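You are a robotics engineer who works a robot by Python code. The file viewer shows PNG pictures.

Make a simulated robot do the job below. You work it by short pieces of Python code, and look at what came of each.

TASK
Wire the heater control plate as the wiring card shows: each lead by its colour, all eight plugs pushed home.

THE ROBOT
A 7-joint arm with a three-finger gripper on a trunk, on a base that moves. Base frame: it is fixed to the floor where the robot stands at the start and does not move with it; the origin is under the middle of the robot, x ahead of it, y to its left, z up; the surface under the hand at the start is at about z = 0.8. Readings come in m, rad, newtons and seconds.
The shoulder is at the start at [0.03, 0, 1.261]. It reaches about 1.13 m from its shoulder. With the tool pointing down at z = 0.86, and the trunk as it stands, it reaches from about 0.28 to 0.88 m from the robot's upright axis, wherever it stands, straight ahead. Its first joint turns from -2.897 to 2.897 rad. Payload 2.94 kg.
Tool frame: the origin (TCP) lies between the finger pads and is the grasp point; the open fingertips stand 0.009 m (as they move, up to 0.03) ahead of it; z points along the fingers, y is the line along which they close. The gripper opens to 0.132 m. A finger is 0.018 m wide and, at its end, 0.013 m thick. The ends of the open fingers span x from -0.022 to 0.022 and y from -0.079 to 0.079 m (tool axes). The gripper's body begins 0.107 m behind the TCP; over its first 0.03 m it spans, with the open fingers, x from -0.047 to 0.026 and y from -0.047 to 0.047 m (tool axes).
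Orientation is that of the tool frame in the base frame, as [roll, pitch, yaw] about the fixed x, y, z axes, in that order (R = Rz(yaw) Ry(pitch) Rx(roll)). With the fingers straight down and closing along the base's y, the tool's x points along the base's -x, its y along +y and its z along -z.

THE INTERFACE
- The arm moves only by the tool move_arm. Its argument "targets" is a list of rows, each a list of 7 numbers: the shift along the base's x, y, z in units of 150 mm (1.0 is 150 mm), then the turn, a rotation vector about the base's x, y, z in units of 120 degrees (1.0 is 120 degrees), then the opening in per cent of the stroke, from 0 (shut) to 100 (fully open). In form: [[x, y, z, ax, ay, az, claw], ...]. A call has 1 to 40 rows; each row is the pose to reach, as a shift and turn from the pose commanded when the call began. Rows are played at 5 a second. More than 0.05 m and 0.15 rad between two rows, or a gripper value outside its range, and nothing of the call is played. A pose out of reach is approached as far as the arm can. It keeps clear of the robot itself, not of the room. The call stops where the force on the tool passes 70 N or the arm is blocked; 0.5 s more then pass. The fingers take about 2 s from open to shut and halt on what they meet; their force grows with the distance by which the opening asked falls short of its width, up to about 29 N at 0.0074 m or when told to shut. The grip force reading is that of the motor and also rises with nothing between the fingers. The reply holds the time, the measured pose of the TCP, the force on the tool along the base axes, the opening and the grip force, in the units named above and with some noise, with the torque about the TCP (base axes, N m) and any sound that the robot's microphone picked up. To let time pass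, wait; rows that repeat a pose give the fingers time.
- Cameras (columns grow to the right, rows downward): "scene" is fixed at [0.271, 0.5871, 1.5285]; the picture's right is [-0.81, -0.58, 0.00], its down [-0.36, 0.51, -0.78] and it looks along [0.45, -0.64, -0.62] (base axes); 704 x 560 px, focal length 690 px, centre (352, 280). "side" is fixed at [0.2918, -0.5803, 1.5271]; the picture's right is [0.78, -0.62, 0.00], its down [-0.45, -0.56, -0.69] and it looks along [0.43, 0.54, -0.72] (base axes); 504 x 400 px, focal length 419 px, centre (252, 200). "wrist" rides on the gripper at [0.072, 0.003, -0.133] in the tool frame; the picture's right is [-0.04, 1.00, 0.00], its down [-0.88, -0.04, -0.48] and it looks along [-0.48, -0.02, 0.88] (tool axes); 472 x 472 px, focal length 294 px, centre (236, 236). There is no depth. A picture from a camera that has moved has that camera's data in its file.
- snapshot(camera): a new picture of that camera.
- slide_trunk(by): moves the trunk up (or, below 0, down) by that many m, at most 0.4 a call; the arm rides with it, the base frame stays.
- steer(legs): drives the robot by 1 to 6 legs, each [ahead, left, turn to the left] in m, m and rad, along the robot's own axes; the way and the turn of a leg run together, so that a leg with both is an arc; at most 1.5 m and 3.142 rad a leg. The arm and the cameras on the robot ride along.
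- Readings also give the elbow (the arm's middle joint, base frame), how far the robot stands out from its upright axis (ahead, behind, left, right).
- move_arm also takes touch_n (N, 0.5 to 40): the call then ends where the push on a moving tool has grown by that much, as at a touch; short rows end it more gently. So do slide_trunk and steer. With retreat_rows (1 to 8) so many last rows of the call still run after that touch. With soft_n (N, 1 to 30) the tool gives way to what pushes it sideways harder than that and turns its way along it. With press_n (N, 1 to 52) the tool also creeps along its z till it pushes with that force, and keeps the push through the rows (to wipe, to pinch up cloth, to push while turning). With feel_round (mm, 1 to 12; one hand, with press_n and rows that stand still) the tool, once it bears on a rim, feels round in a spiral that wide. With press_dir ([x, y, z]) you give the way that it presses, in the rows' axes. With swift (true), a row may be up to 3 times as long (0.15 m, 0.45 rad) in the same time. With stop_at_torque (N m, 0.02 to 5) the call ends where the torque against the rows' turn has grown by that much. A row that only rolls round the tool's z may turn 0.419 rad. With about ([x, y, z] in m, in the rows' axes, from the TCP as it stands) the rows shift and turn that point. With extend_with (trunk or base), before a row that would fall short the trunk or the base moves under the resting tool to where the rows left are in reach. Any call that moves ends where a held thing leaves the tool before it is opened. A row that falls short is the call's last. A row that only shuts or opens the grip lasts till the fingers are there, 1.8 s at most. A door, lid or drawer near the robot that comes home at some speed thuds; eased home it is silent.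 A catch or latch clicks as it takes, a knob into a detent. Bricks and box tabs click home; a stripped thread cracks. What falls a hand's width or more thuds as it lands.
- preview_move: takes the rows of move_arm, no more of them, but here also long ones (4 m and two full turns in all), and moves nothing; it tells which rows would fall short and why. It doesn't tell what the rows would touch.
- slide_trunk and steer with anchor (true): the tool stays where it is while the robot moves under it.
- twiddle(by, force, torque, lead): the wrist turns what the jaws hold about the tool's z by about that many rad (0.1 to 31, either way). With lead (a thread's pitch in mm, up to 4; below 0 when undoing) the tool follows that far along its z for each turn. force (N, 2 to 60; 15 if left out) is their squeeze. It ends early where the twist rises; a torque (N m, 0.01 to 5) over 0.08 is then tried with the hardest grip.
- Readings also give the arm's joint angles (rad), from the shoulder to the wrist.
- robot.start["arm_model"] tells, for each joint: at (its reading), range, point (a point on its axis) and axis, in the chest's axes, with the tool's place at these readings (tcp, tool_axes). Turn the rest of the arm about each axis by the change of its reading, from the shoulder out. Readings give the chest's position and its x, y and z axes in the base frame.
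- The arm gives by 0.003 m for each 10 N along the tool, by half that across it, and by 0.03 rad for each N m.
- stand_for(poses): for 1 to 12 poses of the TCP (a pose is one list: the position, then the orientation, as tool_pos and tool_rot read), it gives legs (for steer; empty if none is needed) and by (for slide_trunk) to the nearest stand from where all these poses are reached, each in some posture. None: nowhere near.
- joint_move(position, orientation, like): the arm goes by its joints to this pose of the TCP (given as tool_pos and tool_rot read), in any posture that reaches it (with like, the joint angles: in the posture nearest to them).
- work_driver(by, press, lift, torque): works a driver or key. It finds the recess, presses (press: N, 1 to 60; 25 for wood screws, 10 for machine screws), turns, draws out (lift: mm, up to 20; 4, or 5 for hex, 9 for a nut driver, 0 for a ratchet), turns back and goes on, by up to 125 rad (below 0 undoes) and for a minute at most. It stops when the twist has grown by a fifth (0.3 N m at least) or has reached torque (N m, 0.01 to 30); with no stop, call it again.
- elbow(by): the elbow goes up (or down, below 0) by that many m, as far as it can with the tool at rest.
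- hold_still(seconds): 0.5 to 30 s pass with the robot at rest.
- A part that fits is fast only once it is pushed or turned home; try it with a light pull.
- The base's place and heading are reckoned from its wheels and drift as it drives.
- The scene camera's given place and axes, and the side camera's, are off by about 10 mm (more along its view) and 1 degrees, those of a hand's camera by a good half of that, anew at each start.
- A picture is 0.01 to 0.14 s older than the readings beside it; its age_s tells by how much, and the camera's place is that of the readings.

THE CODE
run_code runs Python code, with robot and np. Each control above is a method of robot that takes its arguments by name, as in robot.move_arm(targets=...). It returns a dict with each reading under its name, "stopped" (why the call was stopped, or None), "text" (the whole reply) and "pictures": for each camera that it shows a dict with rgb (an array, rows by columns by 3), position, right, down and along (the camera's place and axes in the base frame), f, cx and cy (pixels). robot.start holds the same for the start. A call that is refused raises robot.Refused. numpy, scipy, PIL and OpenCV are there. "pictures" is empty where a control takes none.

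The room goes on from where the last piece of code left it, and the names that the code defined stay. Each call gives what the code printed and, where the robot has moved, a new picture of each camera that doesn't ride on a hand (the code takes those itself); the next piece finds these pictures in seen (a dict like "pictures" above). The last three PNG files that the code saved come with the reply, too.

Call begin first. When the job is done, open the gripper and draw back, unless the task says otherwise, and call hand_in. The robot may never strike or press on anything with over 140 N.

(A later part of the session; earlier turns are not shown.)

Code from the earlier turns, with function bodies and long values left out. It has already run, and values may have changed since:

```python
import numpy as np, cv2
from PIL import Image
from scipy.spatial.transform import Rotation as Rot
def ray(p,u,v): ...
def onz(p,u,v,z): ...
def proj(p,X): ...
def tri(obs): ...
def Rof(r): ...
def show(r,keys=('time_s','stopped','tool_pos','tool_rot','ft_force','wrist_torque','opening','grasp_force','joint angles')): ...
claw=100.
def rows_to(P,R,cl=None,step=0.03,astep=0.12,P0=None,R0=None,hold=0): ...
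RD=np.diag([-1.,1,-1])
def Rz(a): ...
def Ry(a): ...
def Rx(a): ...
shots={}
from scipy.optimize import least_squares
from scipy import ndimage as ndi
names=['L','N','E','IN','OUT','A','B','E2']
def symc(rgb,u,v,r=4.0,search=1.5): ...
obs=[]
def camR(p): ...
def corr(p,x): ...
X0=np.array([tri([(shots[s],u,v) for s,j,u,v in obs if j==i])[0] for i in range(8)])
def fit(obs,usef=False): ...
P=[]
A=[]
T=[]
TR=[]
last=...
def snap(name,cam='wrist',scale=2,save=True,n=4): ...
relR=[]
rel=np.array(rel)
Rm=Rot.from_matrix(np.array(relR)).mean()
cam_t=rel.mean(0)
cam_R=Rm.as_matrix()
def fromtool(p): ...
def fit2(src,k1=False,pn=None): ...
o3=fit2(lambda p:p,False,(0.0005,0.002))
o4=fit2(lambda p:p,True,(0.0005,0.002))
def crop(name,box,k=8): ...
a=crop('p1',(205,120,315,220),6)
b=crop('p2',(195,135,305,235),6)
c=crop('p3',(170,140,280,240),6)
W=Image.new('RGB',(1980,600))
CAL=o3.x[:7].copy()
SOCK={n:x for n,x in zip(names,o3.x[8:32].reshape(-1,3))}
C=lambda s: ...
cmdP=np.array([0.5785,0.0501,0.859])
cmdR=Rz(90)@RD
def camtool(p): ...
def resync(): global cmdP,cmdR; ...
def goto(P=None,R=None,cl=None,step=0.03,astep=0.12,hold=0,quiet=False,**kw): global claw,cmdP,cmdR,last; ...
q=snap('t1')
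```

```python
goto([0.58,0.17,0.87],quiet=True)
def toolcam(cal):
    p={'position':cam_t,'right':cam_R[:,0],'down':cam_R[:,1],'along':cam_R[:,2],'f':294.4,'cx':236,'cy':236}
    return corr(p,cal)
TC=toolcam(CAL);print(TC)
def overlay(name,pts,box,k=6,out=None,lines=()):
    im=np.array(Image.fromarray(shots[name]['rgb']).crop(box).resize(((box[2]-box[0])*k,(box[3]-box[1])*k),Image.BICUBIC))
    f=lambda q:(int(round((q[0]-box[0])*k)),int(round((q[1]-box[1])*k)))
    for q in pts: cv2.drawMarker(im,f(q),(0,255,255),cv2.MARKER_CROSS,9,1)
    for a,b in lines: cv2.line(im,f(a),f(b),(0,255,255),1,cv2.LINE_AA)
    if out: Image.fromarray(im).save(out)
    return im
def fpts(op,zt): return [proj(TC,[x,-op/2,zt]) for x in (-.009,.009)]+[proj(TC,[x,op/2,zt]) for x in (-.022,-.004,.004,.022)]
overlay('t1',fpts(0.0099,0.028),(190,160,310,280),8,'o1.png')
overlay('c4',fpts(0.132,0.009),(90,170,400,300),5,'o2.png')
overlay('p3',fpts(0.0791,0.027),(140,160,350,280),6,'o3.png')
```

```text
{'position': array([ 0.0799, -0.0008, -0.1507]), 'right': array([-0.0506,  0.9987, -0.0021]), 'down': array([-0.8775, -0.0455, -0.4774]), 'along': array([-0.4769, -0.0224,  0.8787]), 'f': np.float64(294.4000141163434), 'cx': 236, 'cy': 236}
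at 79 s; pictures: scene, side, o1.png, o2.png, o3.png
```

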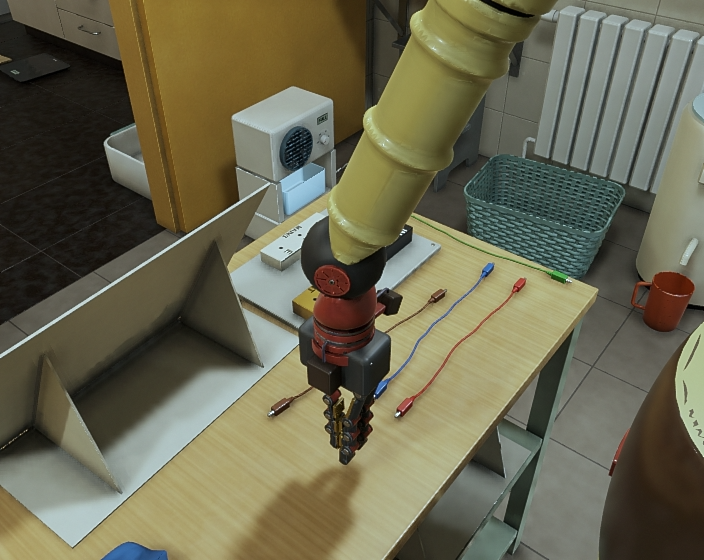

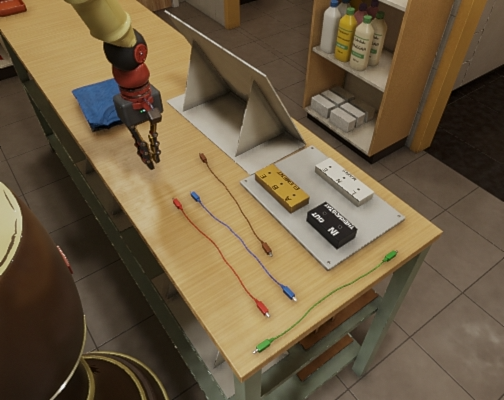

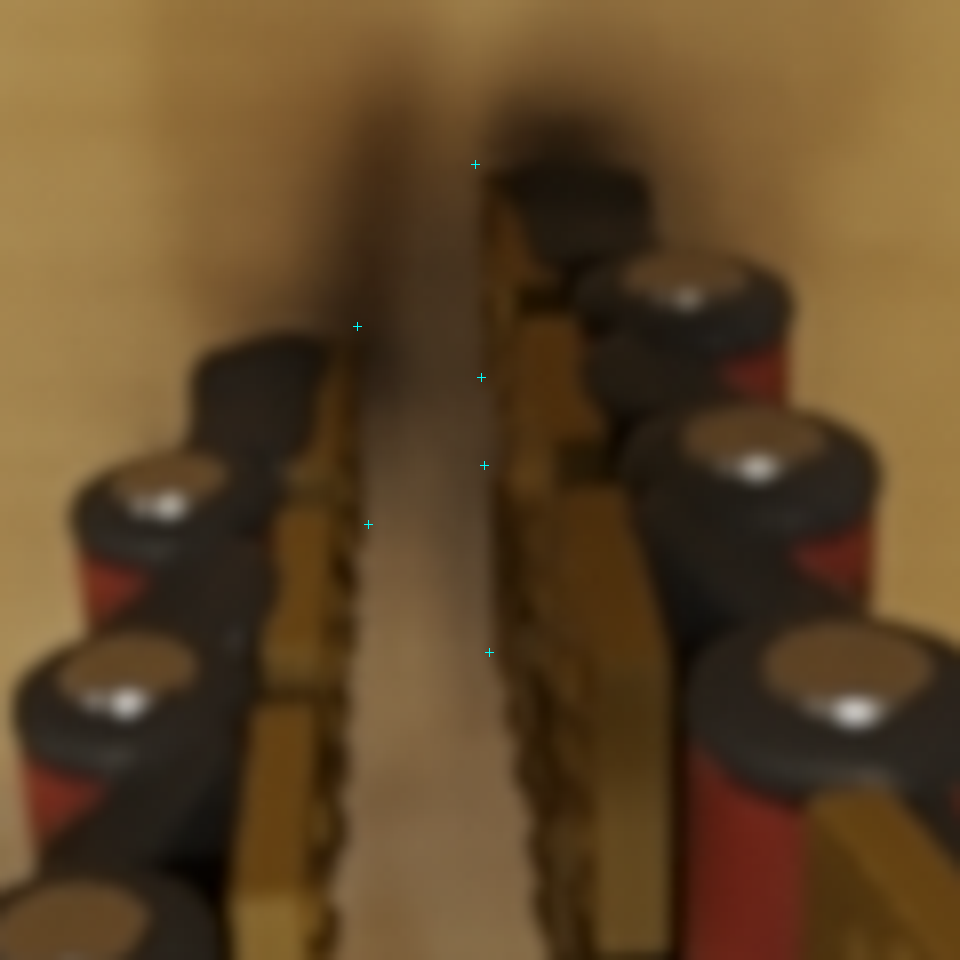

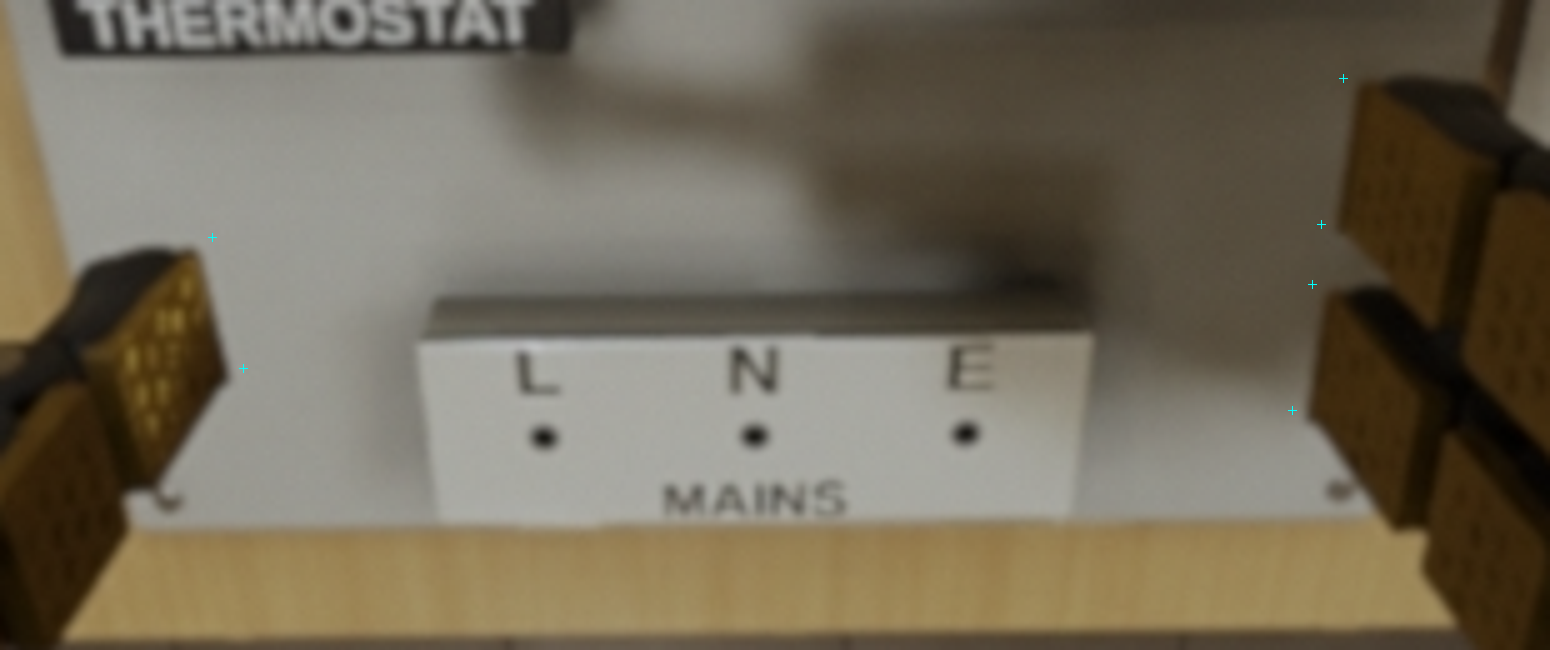

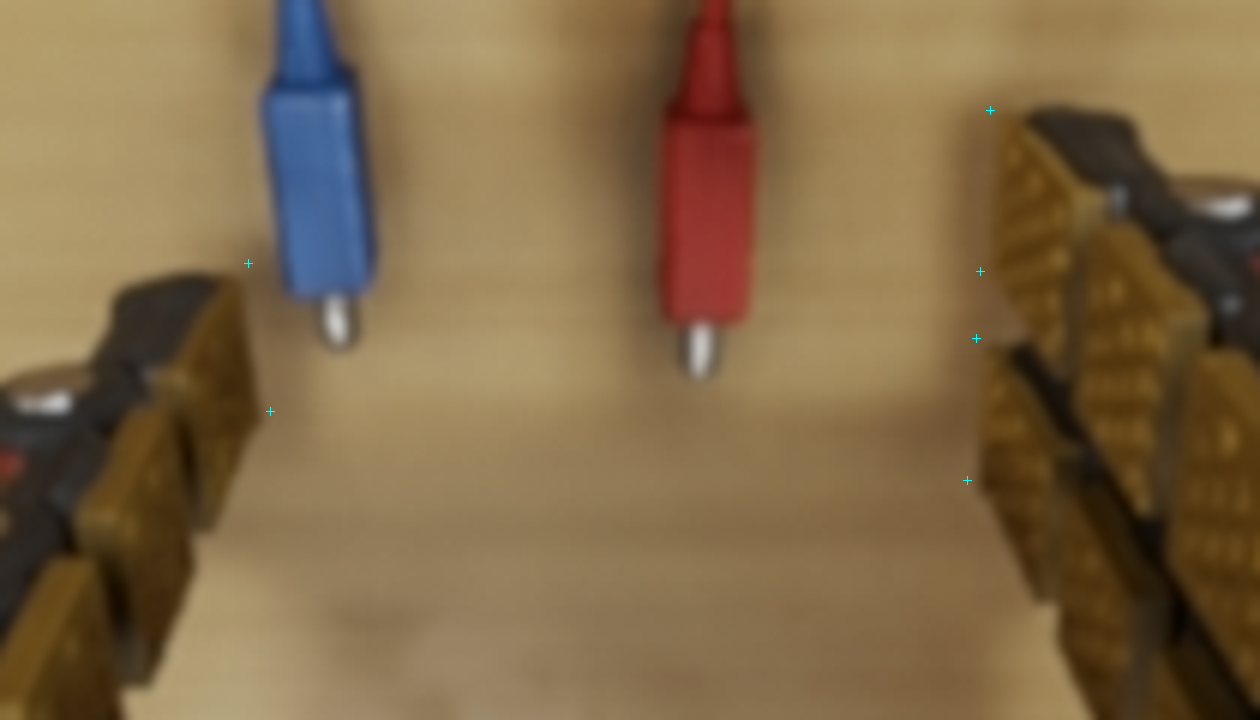

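```python
AM=robot.start['arm_model']
apt=np.array(AM['point']);aax=np.array(AM['axis']);aat=np.array(AM['at']);arng=np.array(AM['range'])
def fk(q,chest=None,allp=False):
    chest=np.array(last['chest position']) if chest is None else chest
    Rc=np.array(last['chest axes']).T
    R=np.eye(3);t=np.zeros(3);pts=[]
    for i in range(7):
        pts.append(chest+Rc@(R@apt[i]+t))
        Ri=Rot.from_rotvec(aax[i]/np.linalg.norm(aax[i])*(q[i]-aat[i])).as_matrix()
        t=t+R@(apt[i]-Ri@apt[i]);R=R@Ri
    P=chest+Rc@(R@np.array(AM['tcp'])+t);Rt=Rc@R@np.array(AM['tool_axes']).T
    return (P,Rt,np.array(pts)) if allp else (P,Rt)
print(fk(last['joint angles']),last['tool_pos'])
def ik(P,R,q0,chest=None):
    def f(q):
        p,r=fk(q,chest);return np.r_[(p-P)*10,Rot.from_matrix(r@R.T).as_rotvec()*3,(q-q0)*0.02]
    o=least_squares(f,np.clip(q0,arng[:,0]+1e-3,arng[:,1]-1e-3),bounds=(arng[:,0],arng[:,1]));return o.x,np.linalg.norm(o.fun[:6])
from scipy.spatial.transform import Slerp
def simpath(wps,q0=None,chest=None):
    q=np.array(last['joint angles']) if q0 is None else q0;P0,R0=fk(q,chest)
    for P,R in wps:
        rv=Rot.from_matrix(R@R0.T).as_rotvec();n=int(max(3,np.linalg.norm(rv)/0.2,np.linalg.norm(P-P0)/0.06));em=0;m6=9
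        for i in range(1,n+1):
            q,e=ik(P0+(np.array(P)-P0)*i/n,Rot.from_rotvec(rv*i/n).as_matrix()@R0,q,chest);em=max(em,e);m6=min(m6,abs(q[5]))
        print(np.round(q,2),'err',round(em,3),'min|j6|',round(m6,2));P0,R0=np.array(P),R
    return q
def RH(h,T):
    # heading h (deg), tilt T from vertical; tool x (camera side) faces the heading / up
    return Rz(h)@Ry(-T)@Rz(180)@RD
print(RH(0,84))
for dz in (0,-0.2):
    ch=np.array(last['chest position'])+[0,0,dz];print(dz)
    simpath([([0.55,0,1.0],Rz(0)@RD),([0.52,-0.3,0.95],Rz(-90)@RD),([0.5,-0.335,0.83],RH(0,6)),([0.62,-0.3,1.2],RH(0,6)),([0.62,-0.25,1.2],RH(20,84)),([0.6,0.15,1.2],RH(30,84)),([0.76,-0.04,0.863],RH(25,84)),
    ([0.62,0.1,1.0],RH(25,84)),([0.6,0.13,0.95],RH(-42,6)),([0.6,0.13,0.83],RH(-42,6)),([0.7,0.0,0.95],RH(25,45)),([0.8,-0.1,0.95],RH(60,84)),([0.906,-0.128,0.862],RH(72,84))],chest=ch)
```

```text
(array([0.5749, 0.1696, 0.8718]), array([[ 0.0027, -1.    ,  0.0036],
       [-1.    , -0.0027, -0.0017],
       [ 0.0017, -0.0036, -1.    ]])) [0.5787, 0.1704, 0.8693]
[[ 0.1045 -0.      0.9945]
 [-0.     -1.      0.    ]
 [ 0.9945 -0.     -0.1045]]
0
[ 0.01 -0.1   0.88  1.79  0.    0.57 -0.01] err 0.0 min|j6| 0.42
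[0.66 0.14 0.88 1.57 0.   0.55 0.91] err 0.0 min|j6| 0.53
[0.78 0.36 0.93 1.51 0.28 0.27 2.1 ] err 0.0 min|j6| 0.27
[0.58 0.06 0.53 1.49 0.07 0.98 2.53] err 0.0 min|j6| 0.37
[ 0.96 -0.31  1.32  1.5   1.72  1.33  0.62] err 0.0 min|j6| 0.73
[-0.06 -0.8   1.38  2.04  2.59  1.    0.27] err 0.0 min|j6| 1.0
[0.38 0.56 1.53 0.84 2.3  1.32 0.16] err 0.0 min|j6| 1.12
[ 0.06 -0.14  1.64  1.61  2.65  1.44  0.02] err 0.0 min|j6| 1.35
[-0.31  0.52  0.15  2.09  2.86 -0.33  1.31] err 0.466 min|j6| 0.22
[-0.31  0.68  0.36  1.91  2.57 -0.16  1.61] err 0.0 min|j6| 0.16
[ 0.21 -0.33  1.66  1.26  1.82  0.45  0.81] err 0.001 min|j6| 0.03
[0.56 0.77 1.22 0.48 1.48 1.51 0.67] err 0.0 min|j6| 0.75
[ 0.51  1.97 -0.16  0.28  1.39  1.68  1.03] err 0.022 min|j6| 1.55
-0.2
[ 0.01 -0.3   0.65  1.78  0.    1.01 -0.01] err 0.0 min|j6| 0.46
[ 0.66 -0.09  0.67  1.62  0.    0.94  0.91] err 0.0 min|j6| 0.94
[0.78 0.   0.8  1.66 0.13 0.61 2.26] err 0.0 min|j6| 0.61
[0.58 0.05 0.35 1.24 0.06 1.41 2.56] err 0.0 min|j6| 0.73
[ 0.96 -0.42  0.92  1.66  1.63  1.3   0.99] err 0.0 min|j6| 1.01
[-0.06 -0.97  0.98  2.07  2.22  0.6   0.77] err 0.0 min|j6| 0.6
[ 0.38 -0.08  1.55  1.24  2.24  1.18  0.34] err 0.0 min|j6| 0.75
[ 0.06 -0.75  1.36  2.01  2.55  1.02  0.28] err 0.0 min|j6| 1.02
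[-0.37  0.32 -0.18  2.21  2.86 -0.74  1.3 ] err 0.296 min|j6| 0.14
[-0.33  0.53 -0.18  2.27  2.86 -0.47  1.31] err 0.238 min|j6| 0.47
[ 0.21  0.35 -0.19  2.42  1.81  0.45  0.82] err 0.004 min|j6| 0.09
[ 0.56  0.97 -0.2   1.78  1.49  1.5   0.58] err 0.0 min|j6| 0.75
[ 0.51  1.46 -0.27  1.06  1.37  1.65  0.88] err 0.0 min|j6| 1.54
at 79 s; pictures: none, as the robot has not moved
```

```python
goto([0.58,0.05,1.12],Rz(0)@RD,cl=50,quiet=True)
last=robot.slide_trunk(by=-0.17);resync();show(last)
goto([0.62,-0.22,1.0],Rz(-90)@RD,quiet=True)
goto([0.66,-0.22,1.0],RH(20,0))
goto([0.70,-0.20,0.98],RH(20,45),hold=3);snap('c11')
goto([0.75,-0.17,0.93],RH(20,84),hold=3);snap('c12')
```

```text
time_s=84.1 | stopped=None | tool_pos=[0.5801, 0.0505, 0.9506] | tool_rot=[-3.14, -0.004, 3.14] | ft_force=[-1.2, -1.7, -0.3] | wrist_torque=[-0.01, -0.04, 0.0] | opening=0.0655 | grasp_force=0.0 | joint angles=[-0.106, -0.185, 0.74, 1.733, 0.0, 0.852, 0.11]
time_s=90.7 | stopped=None | tool_pos=[0.6613, -0.2208, 1.0005] | tool_rot=[-3.139, 0.009, 0.343] | ft_force=[0.1, -0.6, 0.5] | wrist_torque=[0.0, 0.02, -0.03] | opening=0.0655 | grasp_force=0.0 | joint angles=[0.396, 0.098, 0.588, 1.412, -0.003, 1.047, 2.405]
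  >> ["joints allow a turn about the tool's z of: [0.524, -5.411]"]
time_s=92.8 | stopped=None | tool_pos=[0.7026, -0.2014, 0.9799] | tool_rot=[3.14, -0.78, 0.348] | ft_force=[0.5, -0.4, 0.8] | wrist_torque=[0.02, 0.02, -0.01] | opening=0.0655 | grasp_force=0.1 | joint angles=[0.597, -0.201, 0.96, 1.55, 1.164, 0.667, 1.302]
  >> ['mean force: [0.69, 0.13, 0.04]', "joints allow a turn about the tool's z of: [1.92, -4.538]"]
time_s=94.8 | stopped=None | tool_pos=[0.7509, -0.1706, 0.9304] | tool_rot=[-3.096, -1.461, 0.301] | ft_force=[-0.3, 0.2, 0.0] | wrist_torque=[-0.05, 0.03, -0.01] | opening=0.0655 | grasp_force=0.1 | joint angles=[0.62, -0.108, 1.477, 1.23, 2.054, 1.176, 0.482]
  >> ['mean force: [0.31, -0.04, 0.27]', "joints allow a turn about the tool's z of: [2.618, -3.491]"]
at 95 s; pictures: scene, side, c11.png, c12.png
```

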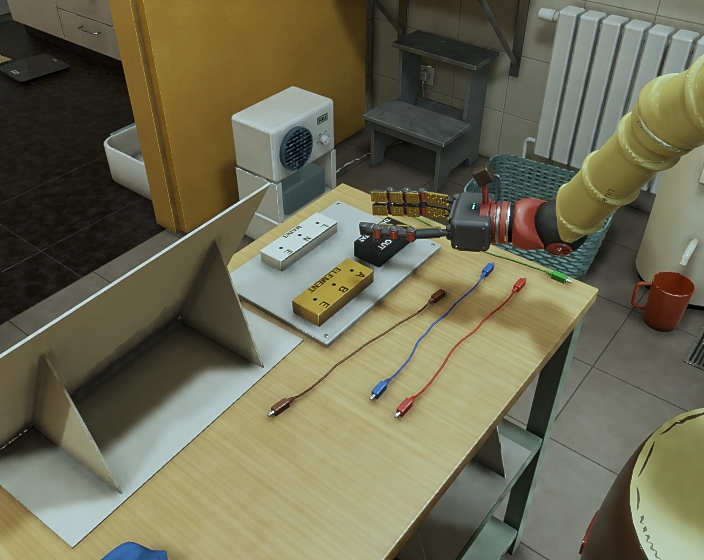

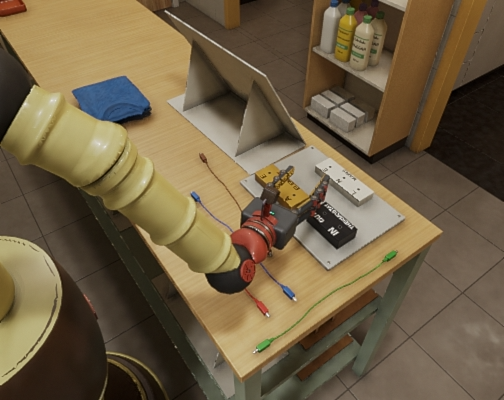

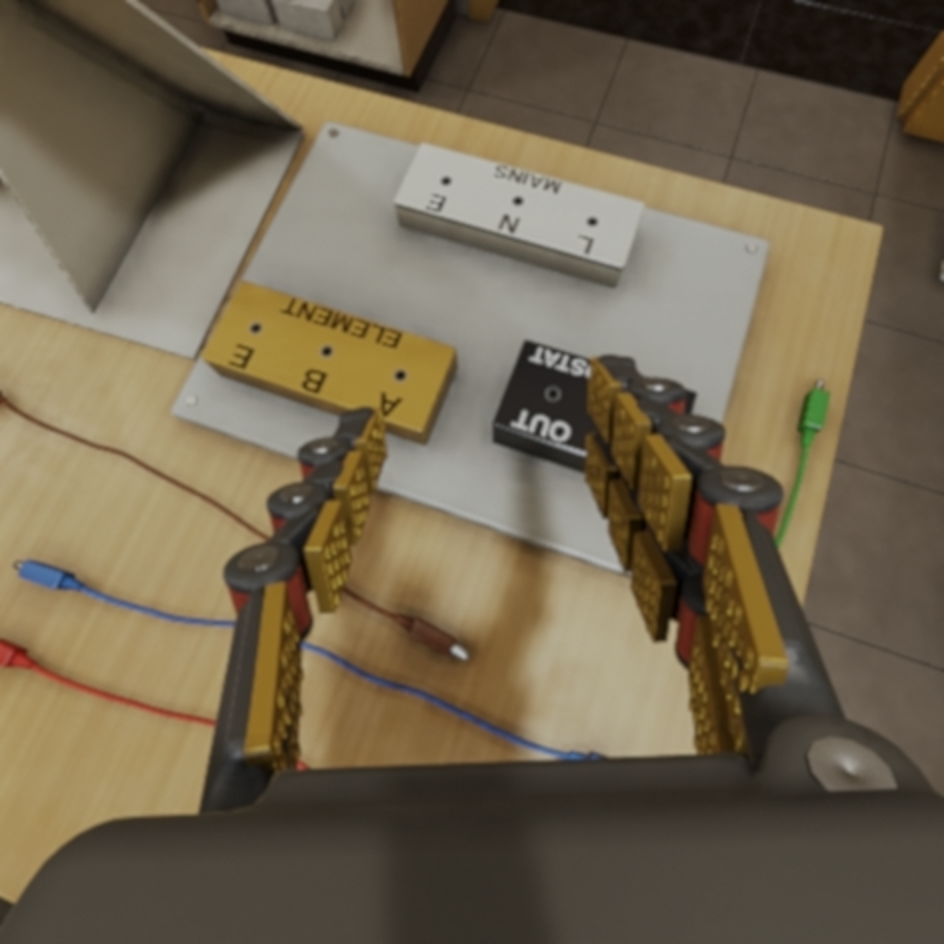

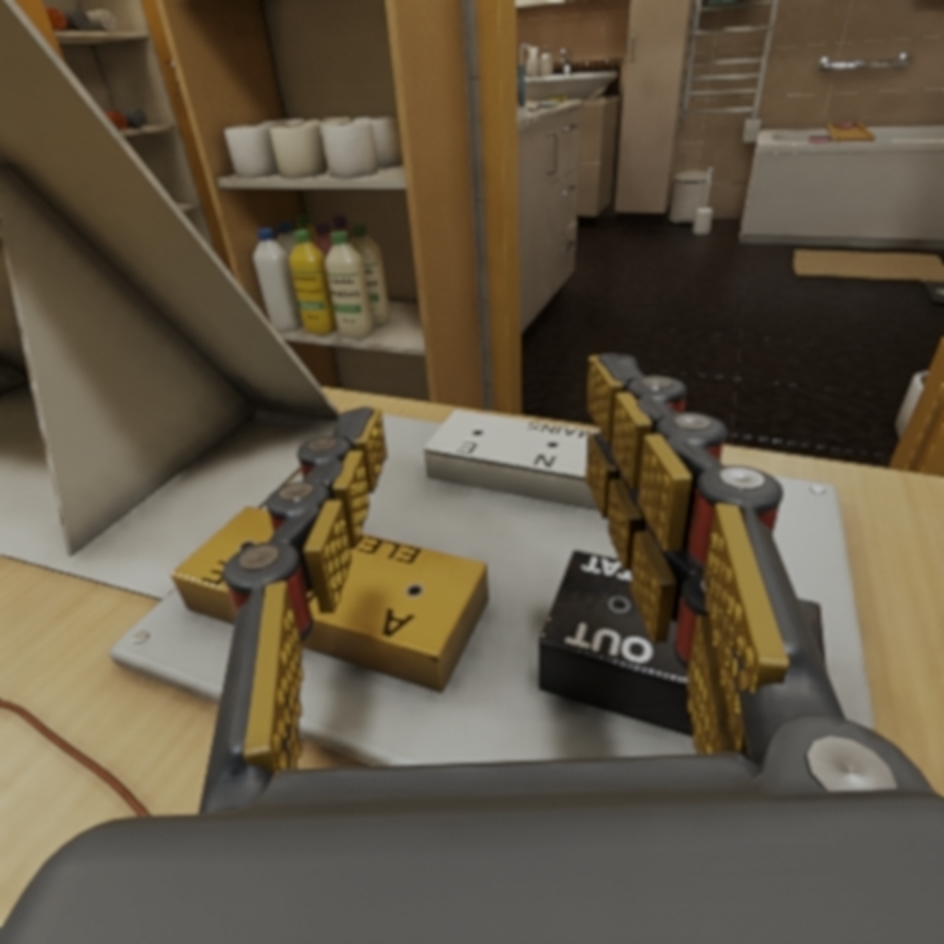

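```python
goto([0.72,-0.10,0.90],RH(20,84),cl=100,hold=6,quiet=True);snap('c13',save=False)
goto([0.74,-0.24,0.90],RH(20,84),hold=3,quiet=True);snap('c14',save=False)
goto([0.80,-0.22,0.95],RH(45,80),quiet=True)
goto([0.885,-0.20,0.92],RH(70,84),hold=3);snap('c15')
goto([0.89,-0.22,0.885],RH(70,84),hold=3);snap('c16')
Xs=np.array([SOCK[n] for n in names])
for s in ['c11','c12','c13','c14','c15','c16']:
    c=C(s)
    for i in range(8):
        u,v=proj(c,Xs[i])
        if 8<u<464 and 8<v<370:
            e,u2,v2=symc(c['rgb'],u,v,search=5)
            print(s,names[i],round(e,2),np.round([u,v,u2-u,v2-v],1))
```

```text
time_s=102.2 | stopped=None | tool_pos=[0.8856, -0.2, 0.921] | tool_rot=[-3.097, -1.464, 1.176] | ft_force=[-0.7, -0.9, -0.9] | wrist_torque=[-0.04, 0.02, -0.02] | opening=0.1318 | grasp_force=0.1 | joint angles=[0.6, 1.098, 0.611, 0.356, 1.356, 1.733, 1.045]
  >> ['mean force: [0.29, -0.14, -0.01]', "joints allow a turn about the tool's z of: [2.094, -4.014]"]
time_s=103.6 | stopped=None | tool_pos=[0.8908, -0.2206, 0.8842] | tool_rot=[-3.099, -1.463, 1.176] | ft_force=[0.5, -0.1, -0.6] | wrist_torque=[-0.02, 0.01, 0.0] | opening=0.1318 | grasp_force=0.0 | joint angles=[0.616, 1.281, 0.459, 0.305, 1.351, 1.751, 1.058]
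  >> ['mean force: [0.06, -0.25, -0.04]', "joints allow a turn about the tool's z of: [1.92, -4.189]"]
c11 L 0.0 [295.5 110.9   0.8   0. ]
c11 N 0.02 [258.3 100.6  -2.6   4.5]
c11 E 0.0 [222.3  90.6   0.8  -0.1]
c11 IN 0.05 [318.8 210.6  -1.1  -4.2]
c11 OUT 0.03 [275.9 197.    0.7   0. ]
c11 A 0.01 [199.6 188.    0.7  -0.3]
c11 B 0.01 [162.7 175.9   0.8  -0.2]
c11 E2 0.0 [127.2 164.4   0.8  -0.2]
c12 L 0.06 [317.3 228.    1.4   5.3]
c12 N 0.01 [276.3 221.5   0.    1. ]
c12 E 0.0 [238.9 215.6   0.1   0.9]
c12 IN 0.19 [374.8 316.7  -4.1   4.3]
c12 OUT 0.19 [309.8 301.2  -0.2   1. ]
c12 A 0.0 [207.5 294.4  -0.2   0.9]
c12 B 0.05 [163.  282.4   3.   -3.8]
c12 E2 0.47 [123.4 271.9  -3.2   5.2]
c13 L 0.25 [389.5 199.7  -4.5  -4.6]
c13 N 0.05 [343.1 194.1  -1.7   2.6]
c13 E 0.04 [300.9 189.1   1.2  -5. ]
c13 OUT 0.35 [413.8 265.6   4.5  -5.3]
c13 A 0.0 [295.7 261.3   0.3  -0.8]
c13 B 0.01 [243.2 250.3   0.2  -0.6]
c13 E2 0.08 [196.7 240.9  -2.    4.6]
c14 L 0.01 [257.1 194.6   2.1   0.1]
c14 N 0.01 [220.1 189.7   2.    0.1]
c14 E 0.0 [186.2 185.4   1.9   0.1]
c14 IN 0.07 [282.  262.1   2.7   0.5]
c14 OUT 0.07 [226.3 250.9   2.3   0.2]
c14 A 0.29 [135.  248.5  -1.9  -3.1]
c14 B 1.3 [ 96.2 239.4  -5.5  -5. ]
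c14 E2 0.01 [ 61.6 231.6   2.2   0.1]
c15 L 0.08 [277.3 316.9  -5.5  -5.5]
c15 N 0.01 [254.5 276.7   1.9   1.7]
c15 E 0.01 [237.5 246.7   1.7   1.3]
c15 A 0.7 [ 95.1 297.2  -3.9  -3.5]
c15 B 0.04 [ 98.2 264.2  -3.2  -4.8]
c15 E2 0.37 [100.8 238.9   5.5   5. ]
c16 L 0.0 [262.7 268.3  -0.5   0.5]
c16 N 0.01 [241.5 234.   -0.4   0.5]
c16 E 0.01 [225.8 208.7  -0.2   0.6]
c16 OUT 0.26 [ 81.9 321.4   0.5  -3.1]
c16 A 0.42 [ 76.1 253.    1.8   1.7]
c16 B 0.0 [ 81.8 224.7   0.2   0.7]
c16 E2 0.01 [ 86.4 203.4   0.2   0.6]
at 104 s; pictures: scene, side, c15.png, c16.png
```

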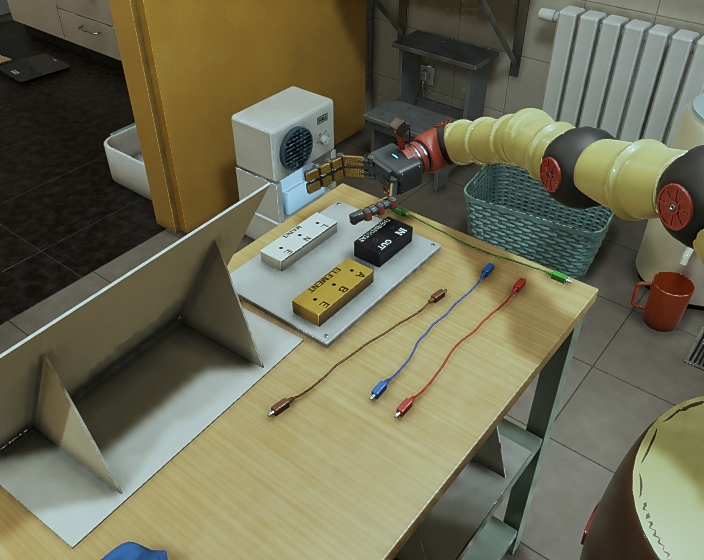

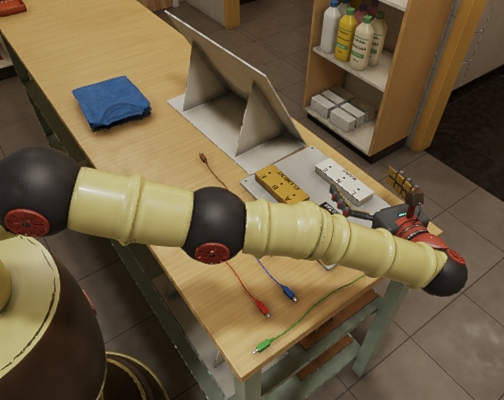

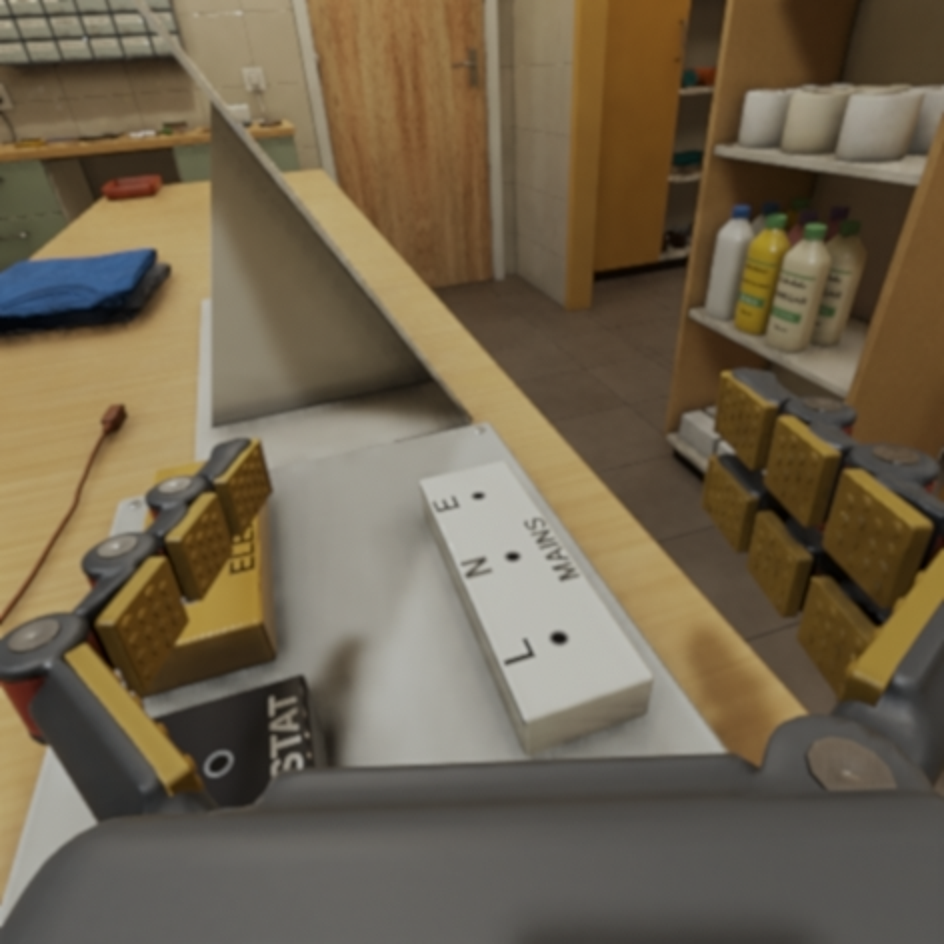

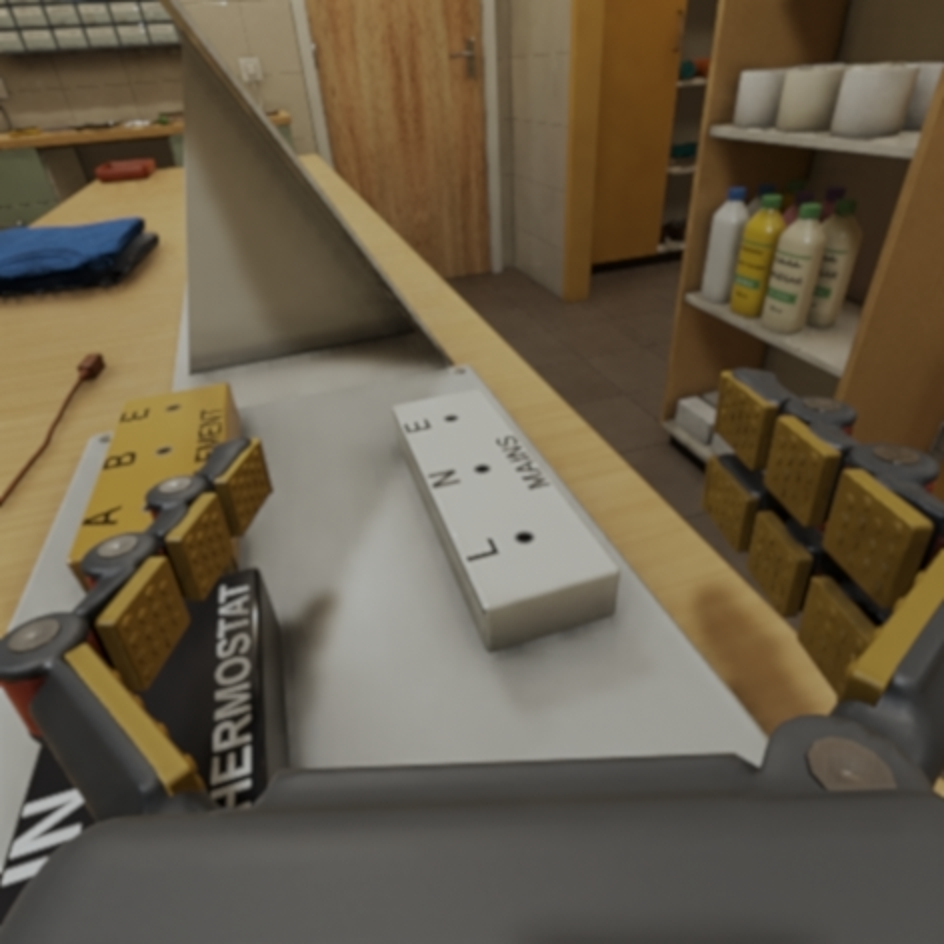

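```python
good={'c11':'L N E OUT A B E2','c12':'N E OUT A','c13':'A B','c14':'L N E IN OUT E2','c15':'L N E','c16':'L N E B E2'}
sh={'c11':(.8,-.1),'c12':(0,1),'c13':(.2,-.7),'c14':(2.1,.1),'c15':(1.9,1.7),'c16':(-.2,.6)}
for s,l in good.items():
    for n in l.split():
        u,v=proj(C(s),SOCK[n])+sh[s];e,u,v=symc(shots[s]['rgb'],u,v,search=1);obs.append((s,names.index(n),u,v))
o5=fit2(lambda p:p,False,(0.0006,0.0015));print(o5.x[8:32].reshape(-1,3));print(o5.x[32:].reshape(-1,6))
goto([0.88,-0.22,0.96],RH(70,84),cl=35,quiet=True)
goto([0.72,-0.22,1.0],RH(25,70),quiet=True)
goto([0.62,-0.27,0.98],RH(10,6))
goto([0.505,-0.335,0.88],RH(0,6),hold=3);snap('gp1')
```

```text
[-0.0039  0.0016 -0.0189 -0.0009 -0.0028  0.0092  0.     -0.    ] px rms 0.060251703375245276 pose [0.0005 0.0004 0.0004 0.0006 0.0007 0.0007]
[[ 0.9105 -0.2022  0.8376]
 [ 0.9127 -0.1541  0.8377]
 [ 0.9149 -0.1061  0.8376]
 [ 0.7877 -0.2577  0.8458]
 [ 0.7899 -0.2097  0.8456]
 [ 0.7788 -0.1239  0.8393]
 [ 0.7808 -0.0779  0.8395]
 [ 0.7829 -0.0319  0.8395]]
[[-0.0001 -0.0002  0.0008 -0.0002 -0.0006  0.0002]
 [-0.0004  0.0003  0.0002 -0.0012 -0.0006  0.0008]
 [-0.0003  0.0002 -0.0001 -0.0004 -0.0002 -0.0011]
 [ 0.0004 -0.0002 -0.0002  0.0015  0.0006 -0.0003]
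 [ 0.0001  0.0006  0.0001 -0.0008  0.0002  0.0002]
 [-0.0013  0.0001  0.0004 -0.0006 -0.0014 -0.0006]
 [-0.0008 -0.0007  0.0007  0.0005 -0.001  -0.    ]
 [ 0.0006  0.0002 -0.0008  0.0004  0.0004  0.0005]
 [ 0.     -0.0004  0.0002  0.0005  0.0013 -0.0007]
 [ 0.0001 -0.0001 -0.0002  0.      0.0003 -0.0008]
 [ 0.0001 -0.0003 -0.0001  0.0003  0.0002 -0.0005]
 [-0.0007 -0.0002 -0.0001  0.0001 -0.0009  0.0009]
 [ 0.0004  0.0003  0.0005  0.0003  0.0004  0.0012]
 [ 0.0004 -0.0004 -0.0001  0.0003  0.0003  0.0004]
 [ 0.0007  0.0007 -0.0006 -0.0009  0.0011 -0.0006]
 [ 0.0003  0.0001 -0.0005  0.0002 -0.0001  0.0005]]
time_s=110.0 | stopped=None | tool_pos=[0.6209, -0.2705, 0.9797] | tool_rot=[-3.14, -0.1, 0.175] | ft_force=[-0.3, 0.0, 0.0] | wrist_torque=[-0.02, -0.04, 0.0] | opening=0.0461 | grasp_force=0.1 | joint angles=[0.539, 0.079, 0.583, 1.576, 0.091, 0.829, 2.372]
  >> ["joints allow a turn about the tool's z of: [0.524, -5.236]"]
time_s=112.2 | stopped=None | tool_pos=[0.5073, -0.3352, 0.879] | tool_rot=[3.138, -0.098, 0.001] | ft_force=[-0.7, 0.2, -0.1] | wrist_torque=[-0.01, 0.03, -0.03] | opening=0.0461 | grasp_force=0.0 | joint angles=[0.766, 0.054, 0.717, 1.716, 0.122, 0.581, 2.278]
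  >> ['mean force: [-0.48, -0.11, 0.03]', "joints allow a turn about the tool's z of: [0.698, -5.236]"]
at 112 s; pictures: scene, side, gp1.png
```

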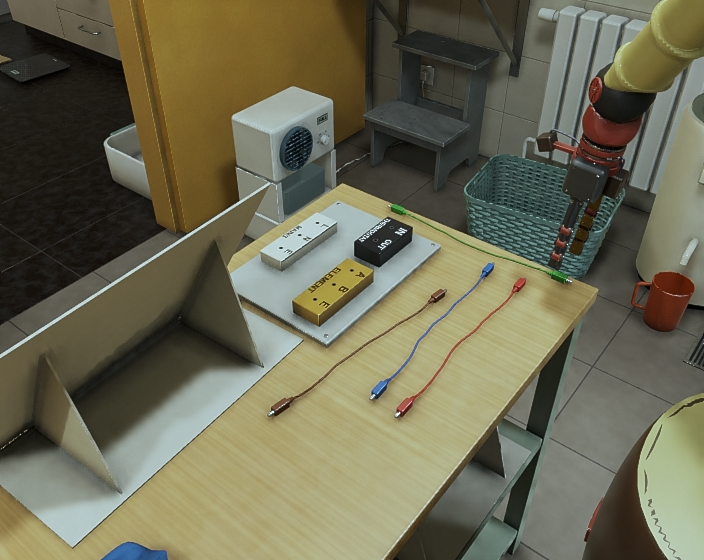

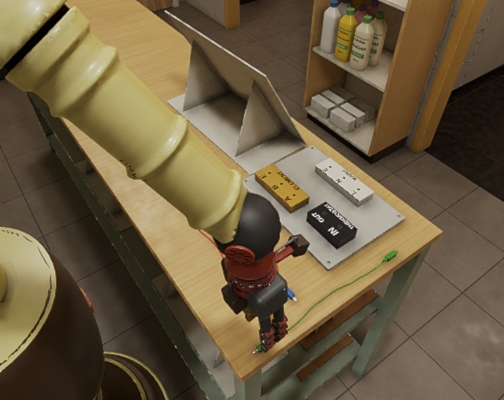

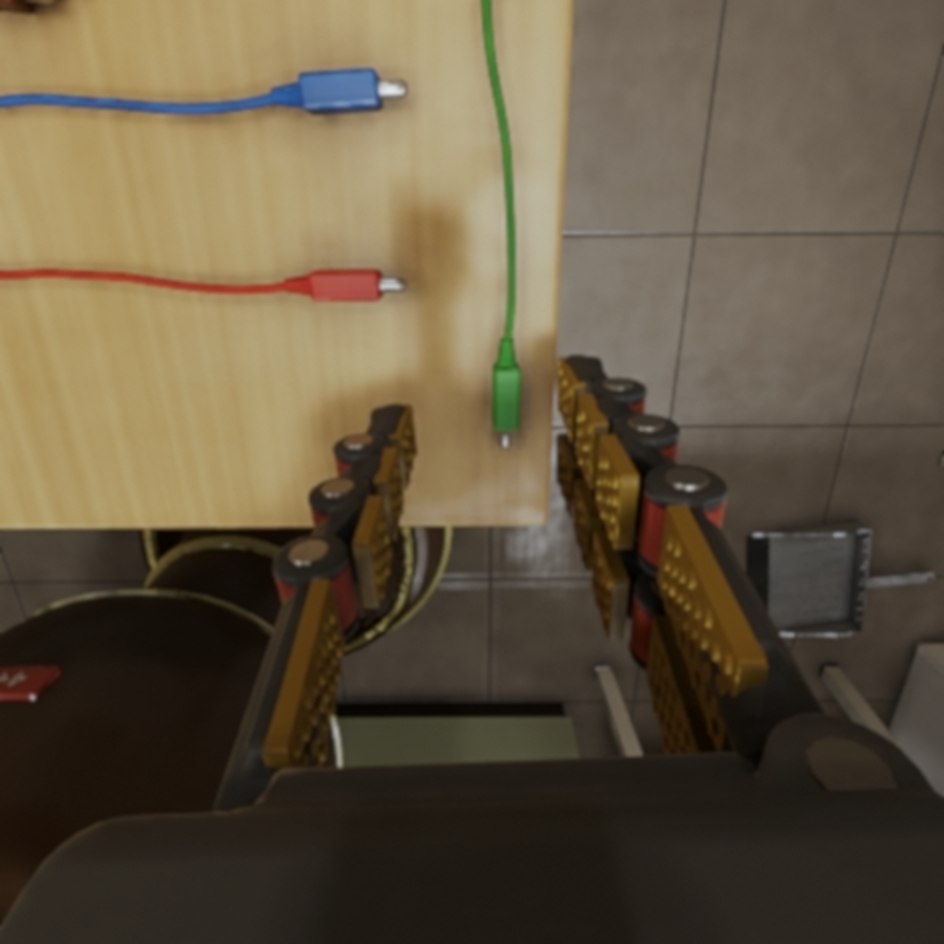

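```python
CAL=o5.x[:7].copy();SOCK={n:x for n,x in zip(names,o5.x[8:32].reshape(-1,3))};TC=toolcam(CAL)
from scipy.optimize import minimize
def feat(rgb,col):
    f=rgb.astype(float)+8;s=f.sum(2);r,g,b=f[...,0]/s,f[...,1]/s,f[...,2]/s
    return {'green':g-r,'blue':b-r,'red':r-g,'brown':r-g}[col]
DIM=dict(L=0.024,W=0.010,H=0.010,rl=0.010,pin=0.011)
def plugpts(D=DIM):
    # plug frame: x along the pin, origin in the middle of the front face
    box=np.array([[x,y,z] for x in (0,-D['L']) for y in (-D['W']/2,D['W']/2) for z in (-D['H']/2,D['H']/2)])
    a=np.linspace(0,2*np.pi,10,endpoint=False)
    ring=lambda x,r:np.c_[np.full(10,x),r*np.cos(a),r*np.sin(a)]
    return box,np.r_[ring(-D['L'],0.0035),ring(-D['L']-D['rl'],0.002)],np.r_[ring(0,0.0021),ring(D['pin']-0.002,0.0021),ring(D['pin'],0.0008)]
def projn(p,X):
    d=np.array(X)-p['position'];z=d@p['along'];return np.c_[p['cx']+p['f']*(d@p['right'])/z,p['cy']+p['f']*(d@p['down'])/z]
def sil(p,P,R,box,D=DIM,k=4):
    m=np.zeros(((box[3]-box[1])*k,(box[2]-box[0])*k),np.uint8)
    for X in plugpts(D)[:2]:
        q=(projn(p,P+X@R.T)-box[:2])*k-0.5
        cv2.fillConvexPoly(m,cv2.convexHull(np.round(q*16).astype(np.int32)),255,cv2.LINE_8,4)
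    return ndi.gaussian_filter(cv2.resize(m.astype(np.float32)/255,(box[2]-box[0],box[3]-box[1]),interpolation=cv2.INTER_AREA),0.8)
def pbox(p,P,R,m=8):
    q=projn(p,P+np.r_[plugpts()[0],plugpts()[1]]@R.T);return np.r_[np.floor(q.min(0))-m,np.ceil(q.max(0))+m].clip(0,472).astype(int)
def pcost(p,F,P,R,box,D=DIM):
    m=sil(p,P,R,box,D).ravel();f=F[box[1]:box[3],box[0]:box[2]].ravel();return 1-np.corrcoef(m,f)[0,1]
def drawplug(p,P,R,D=DIM):
    b,r,pin=[projn(p,P+X@R.T) for X in plugpts(D)]
    L=[(b[i],b[j]) for i in range(8) for j in range(i) if bin(i^j).count('1')==1]
    for X in (r,pin):
        h=cv2.convexHull(X.astype(np.float32))[:,0];L+=[(h[i],h[i-1]) for i in range(len(h))]
    return L
def nm(f,x0,st):
    x0=np.array(x0,float)
    for s in (1,0.4):
        o=minimize(f,x0,method='Nelder-Mead',options=dict(initial_simplex=np.r_[[x0],x0+np.diag(st)*s],xatol=1e-5,fatol=1e-5,maxfev=1500));x0=o.x
    return o
for col,P0,y0 in (('red',[0.5685,0.060,0.806],88),('blue',None,None)):
    if P0 is None:P0=onz(C('p1'),292.5,154,0.806);y0=85
    V=[(C(s),feat(shots[s]['rgb'],col)) for s in ('p1','p2','p3')];B=[pbox(p,np.array(P0),Rz(y0)) for p,_ in V]
    def f(x):
        D=dict(DIM,L=x[4],W=x[5],H=x[6]);return sum(pcost(p,F,x[:3]+np.r_[x[7+2*i:9+2*i],0]*(i<2) if i<2 else x[:3]-np.r_[x[7:9]+x[9:11],0],Rz(x[3]),b,D) for i,((p,F),b) in enumerate(zip(V,B)))+1e4*np.sum(x[7:]**2)
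    o=nm(f,list(P0)+[y0,.024,.01,.01,0,0,0,0],[.002,.002,.002,3,.001,.001,.001]+[.0005]*4);print(col,o.x,o.fun)
```

```text
red [ 0.5688  0.0606  0.8066 86.6039  0.0261  0.0103  0.0087  0.0002 -0.0001  0.      0.0009] 0.19270327504360166
blue [ 0.6139  0.0543  0.8084 89.3071  0.026   0.0095  0.0091  0.0005 -0.0001 -0.0004  0.0004] 0.19025288744422328
at 112 s; pictures: none, as the robot has not moved
```

```python
DIM.update(L=0.026,W=0.010,H=0.0095,pin=0.0105,rl=0.009)
ZT=0.026;ZTAB=0.802
def fitflat(name,col,front_uv,rear_uv,z=ZTAB+0.005,out='fit.png',k=10):
    p=C(name);F=feat(p['rgb'],col)
    a=onz(p,*front_uv,z);b=onz(p,*rear_uv,z);yaw=np.degrees(np.arctan2(*(a-b)[1::-1]))
    a=(a+b)/2+Rz(yaw)@[DIM['L']/2,0,0]
    box=pbox(p,a,Rz(yaw),6)
    o=nm(lambda x:pcost(p,F,np.r_[x[:2],z],Rz(x[2]),box),[a[0],a[1],yaw],[.002,.002,4])
    P=np.r_[o.x[:2],z];print(name,col,'front',P,'yaw',round(o.x[2],1),'cost',round(o.fun,3))
    if out: overlay(name,[],tuple(pbox(p,P,Rz(o.x[2]),22)),k,out,drawplug(p,P,Rz(o.x[2])))
    return P,o.x[2]
def refit(name,col,P,yaw,**kw):
    p=C(name);return fitflat(name,col,proj(p,P),proj(p,P-Rz(yaw)@[DIM['L'],0,0]),z=P[2],**kw)
PHI=6;SF=0.0245
def grasp_pose(P,yaw,clear=0.0,phi=None,sf=None):
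    phi=PHI if phi is None else phi;sf=SF if sf is None else sf
    R=RH(yaw+180,-phi);a=Rz(yaw)@[1,0,0]
    tip=P-a*sf;tip[2]=P[2]-0.005+0.022*np.sin(np.radians(phi))+clear
    return tip-R[:,2]*ZT,R
gP,gy=fitflat('gp1','green',(253,215),(253,183))
Pg,Rg=grasp_pose(gP,gy,0.022);print(Pg)
goto(Pg,Rg,cl=20,hold=4);snap('gp2');gP,gy=refit('gp2','green',gP,gy,out='fit2.png')
```

```text
gp1 green front [ 0.4945 -0.344   0.807 ] yaw 177.5 cost 0.039
[ 0.5217 -0.3452  0.8522]
time_s=113.5 | stopped=None | tool_pos=[0.5234, -0.3468, 0.8532] | tool_rot=[3.134, 0.113, -0.045] | ft_force=[-0.7, -0.3, -0.2] | wrist_torque=[-0.01, 0.0, 0.01] | opening=0.0258 | grasp_force=0.0 | joint angles=[0.688, 0.239, 0.667, 1.566, -0.105, 0.754, 2.578]
  >> ['mean force: [-0.22, -0.28, -0.16]', "joints allow a turn about the tool's z of: [0.349, -5.585]"]
gp2 green front [ 0.4945 -0.344   0.807 ] yaw 176.8 cost 0.126
at 114 s; pictures: scene, side, fit.png, gp2.png, fit2.png
```

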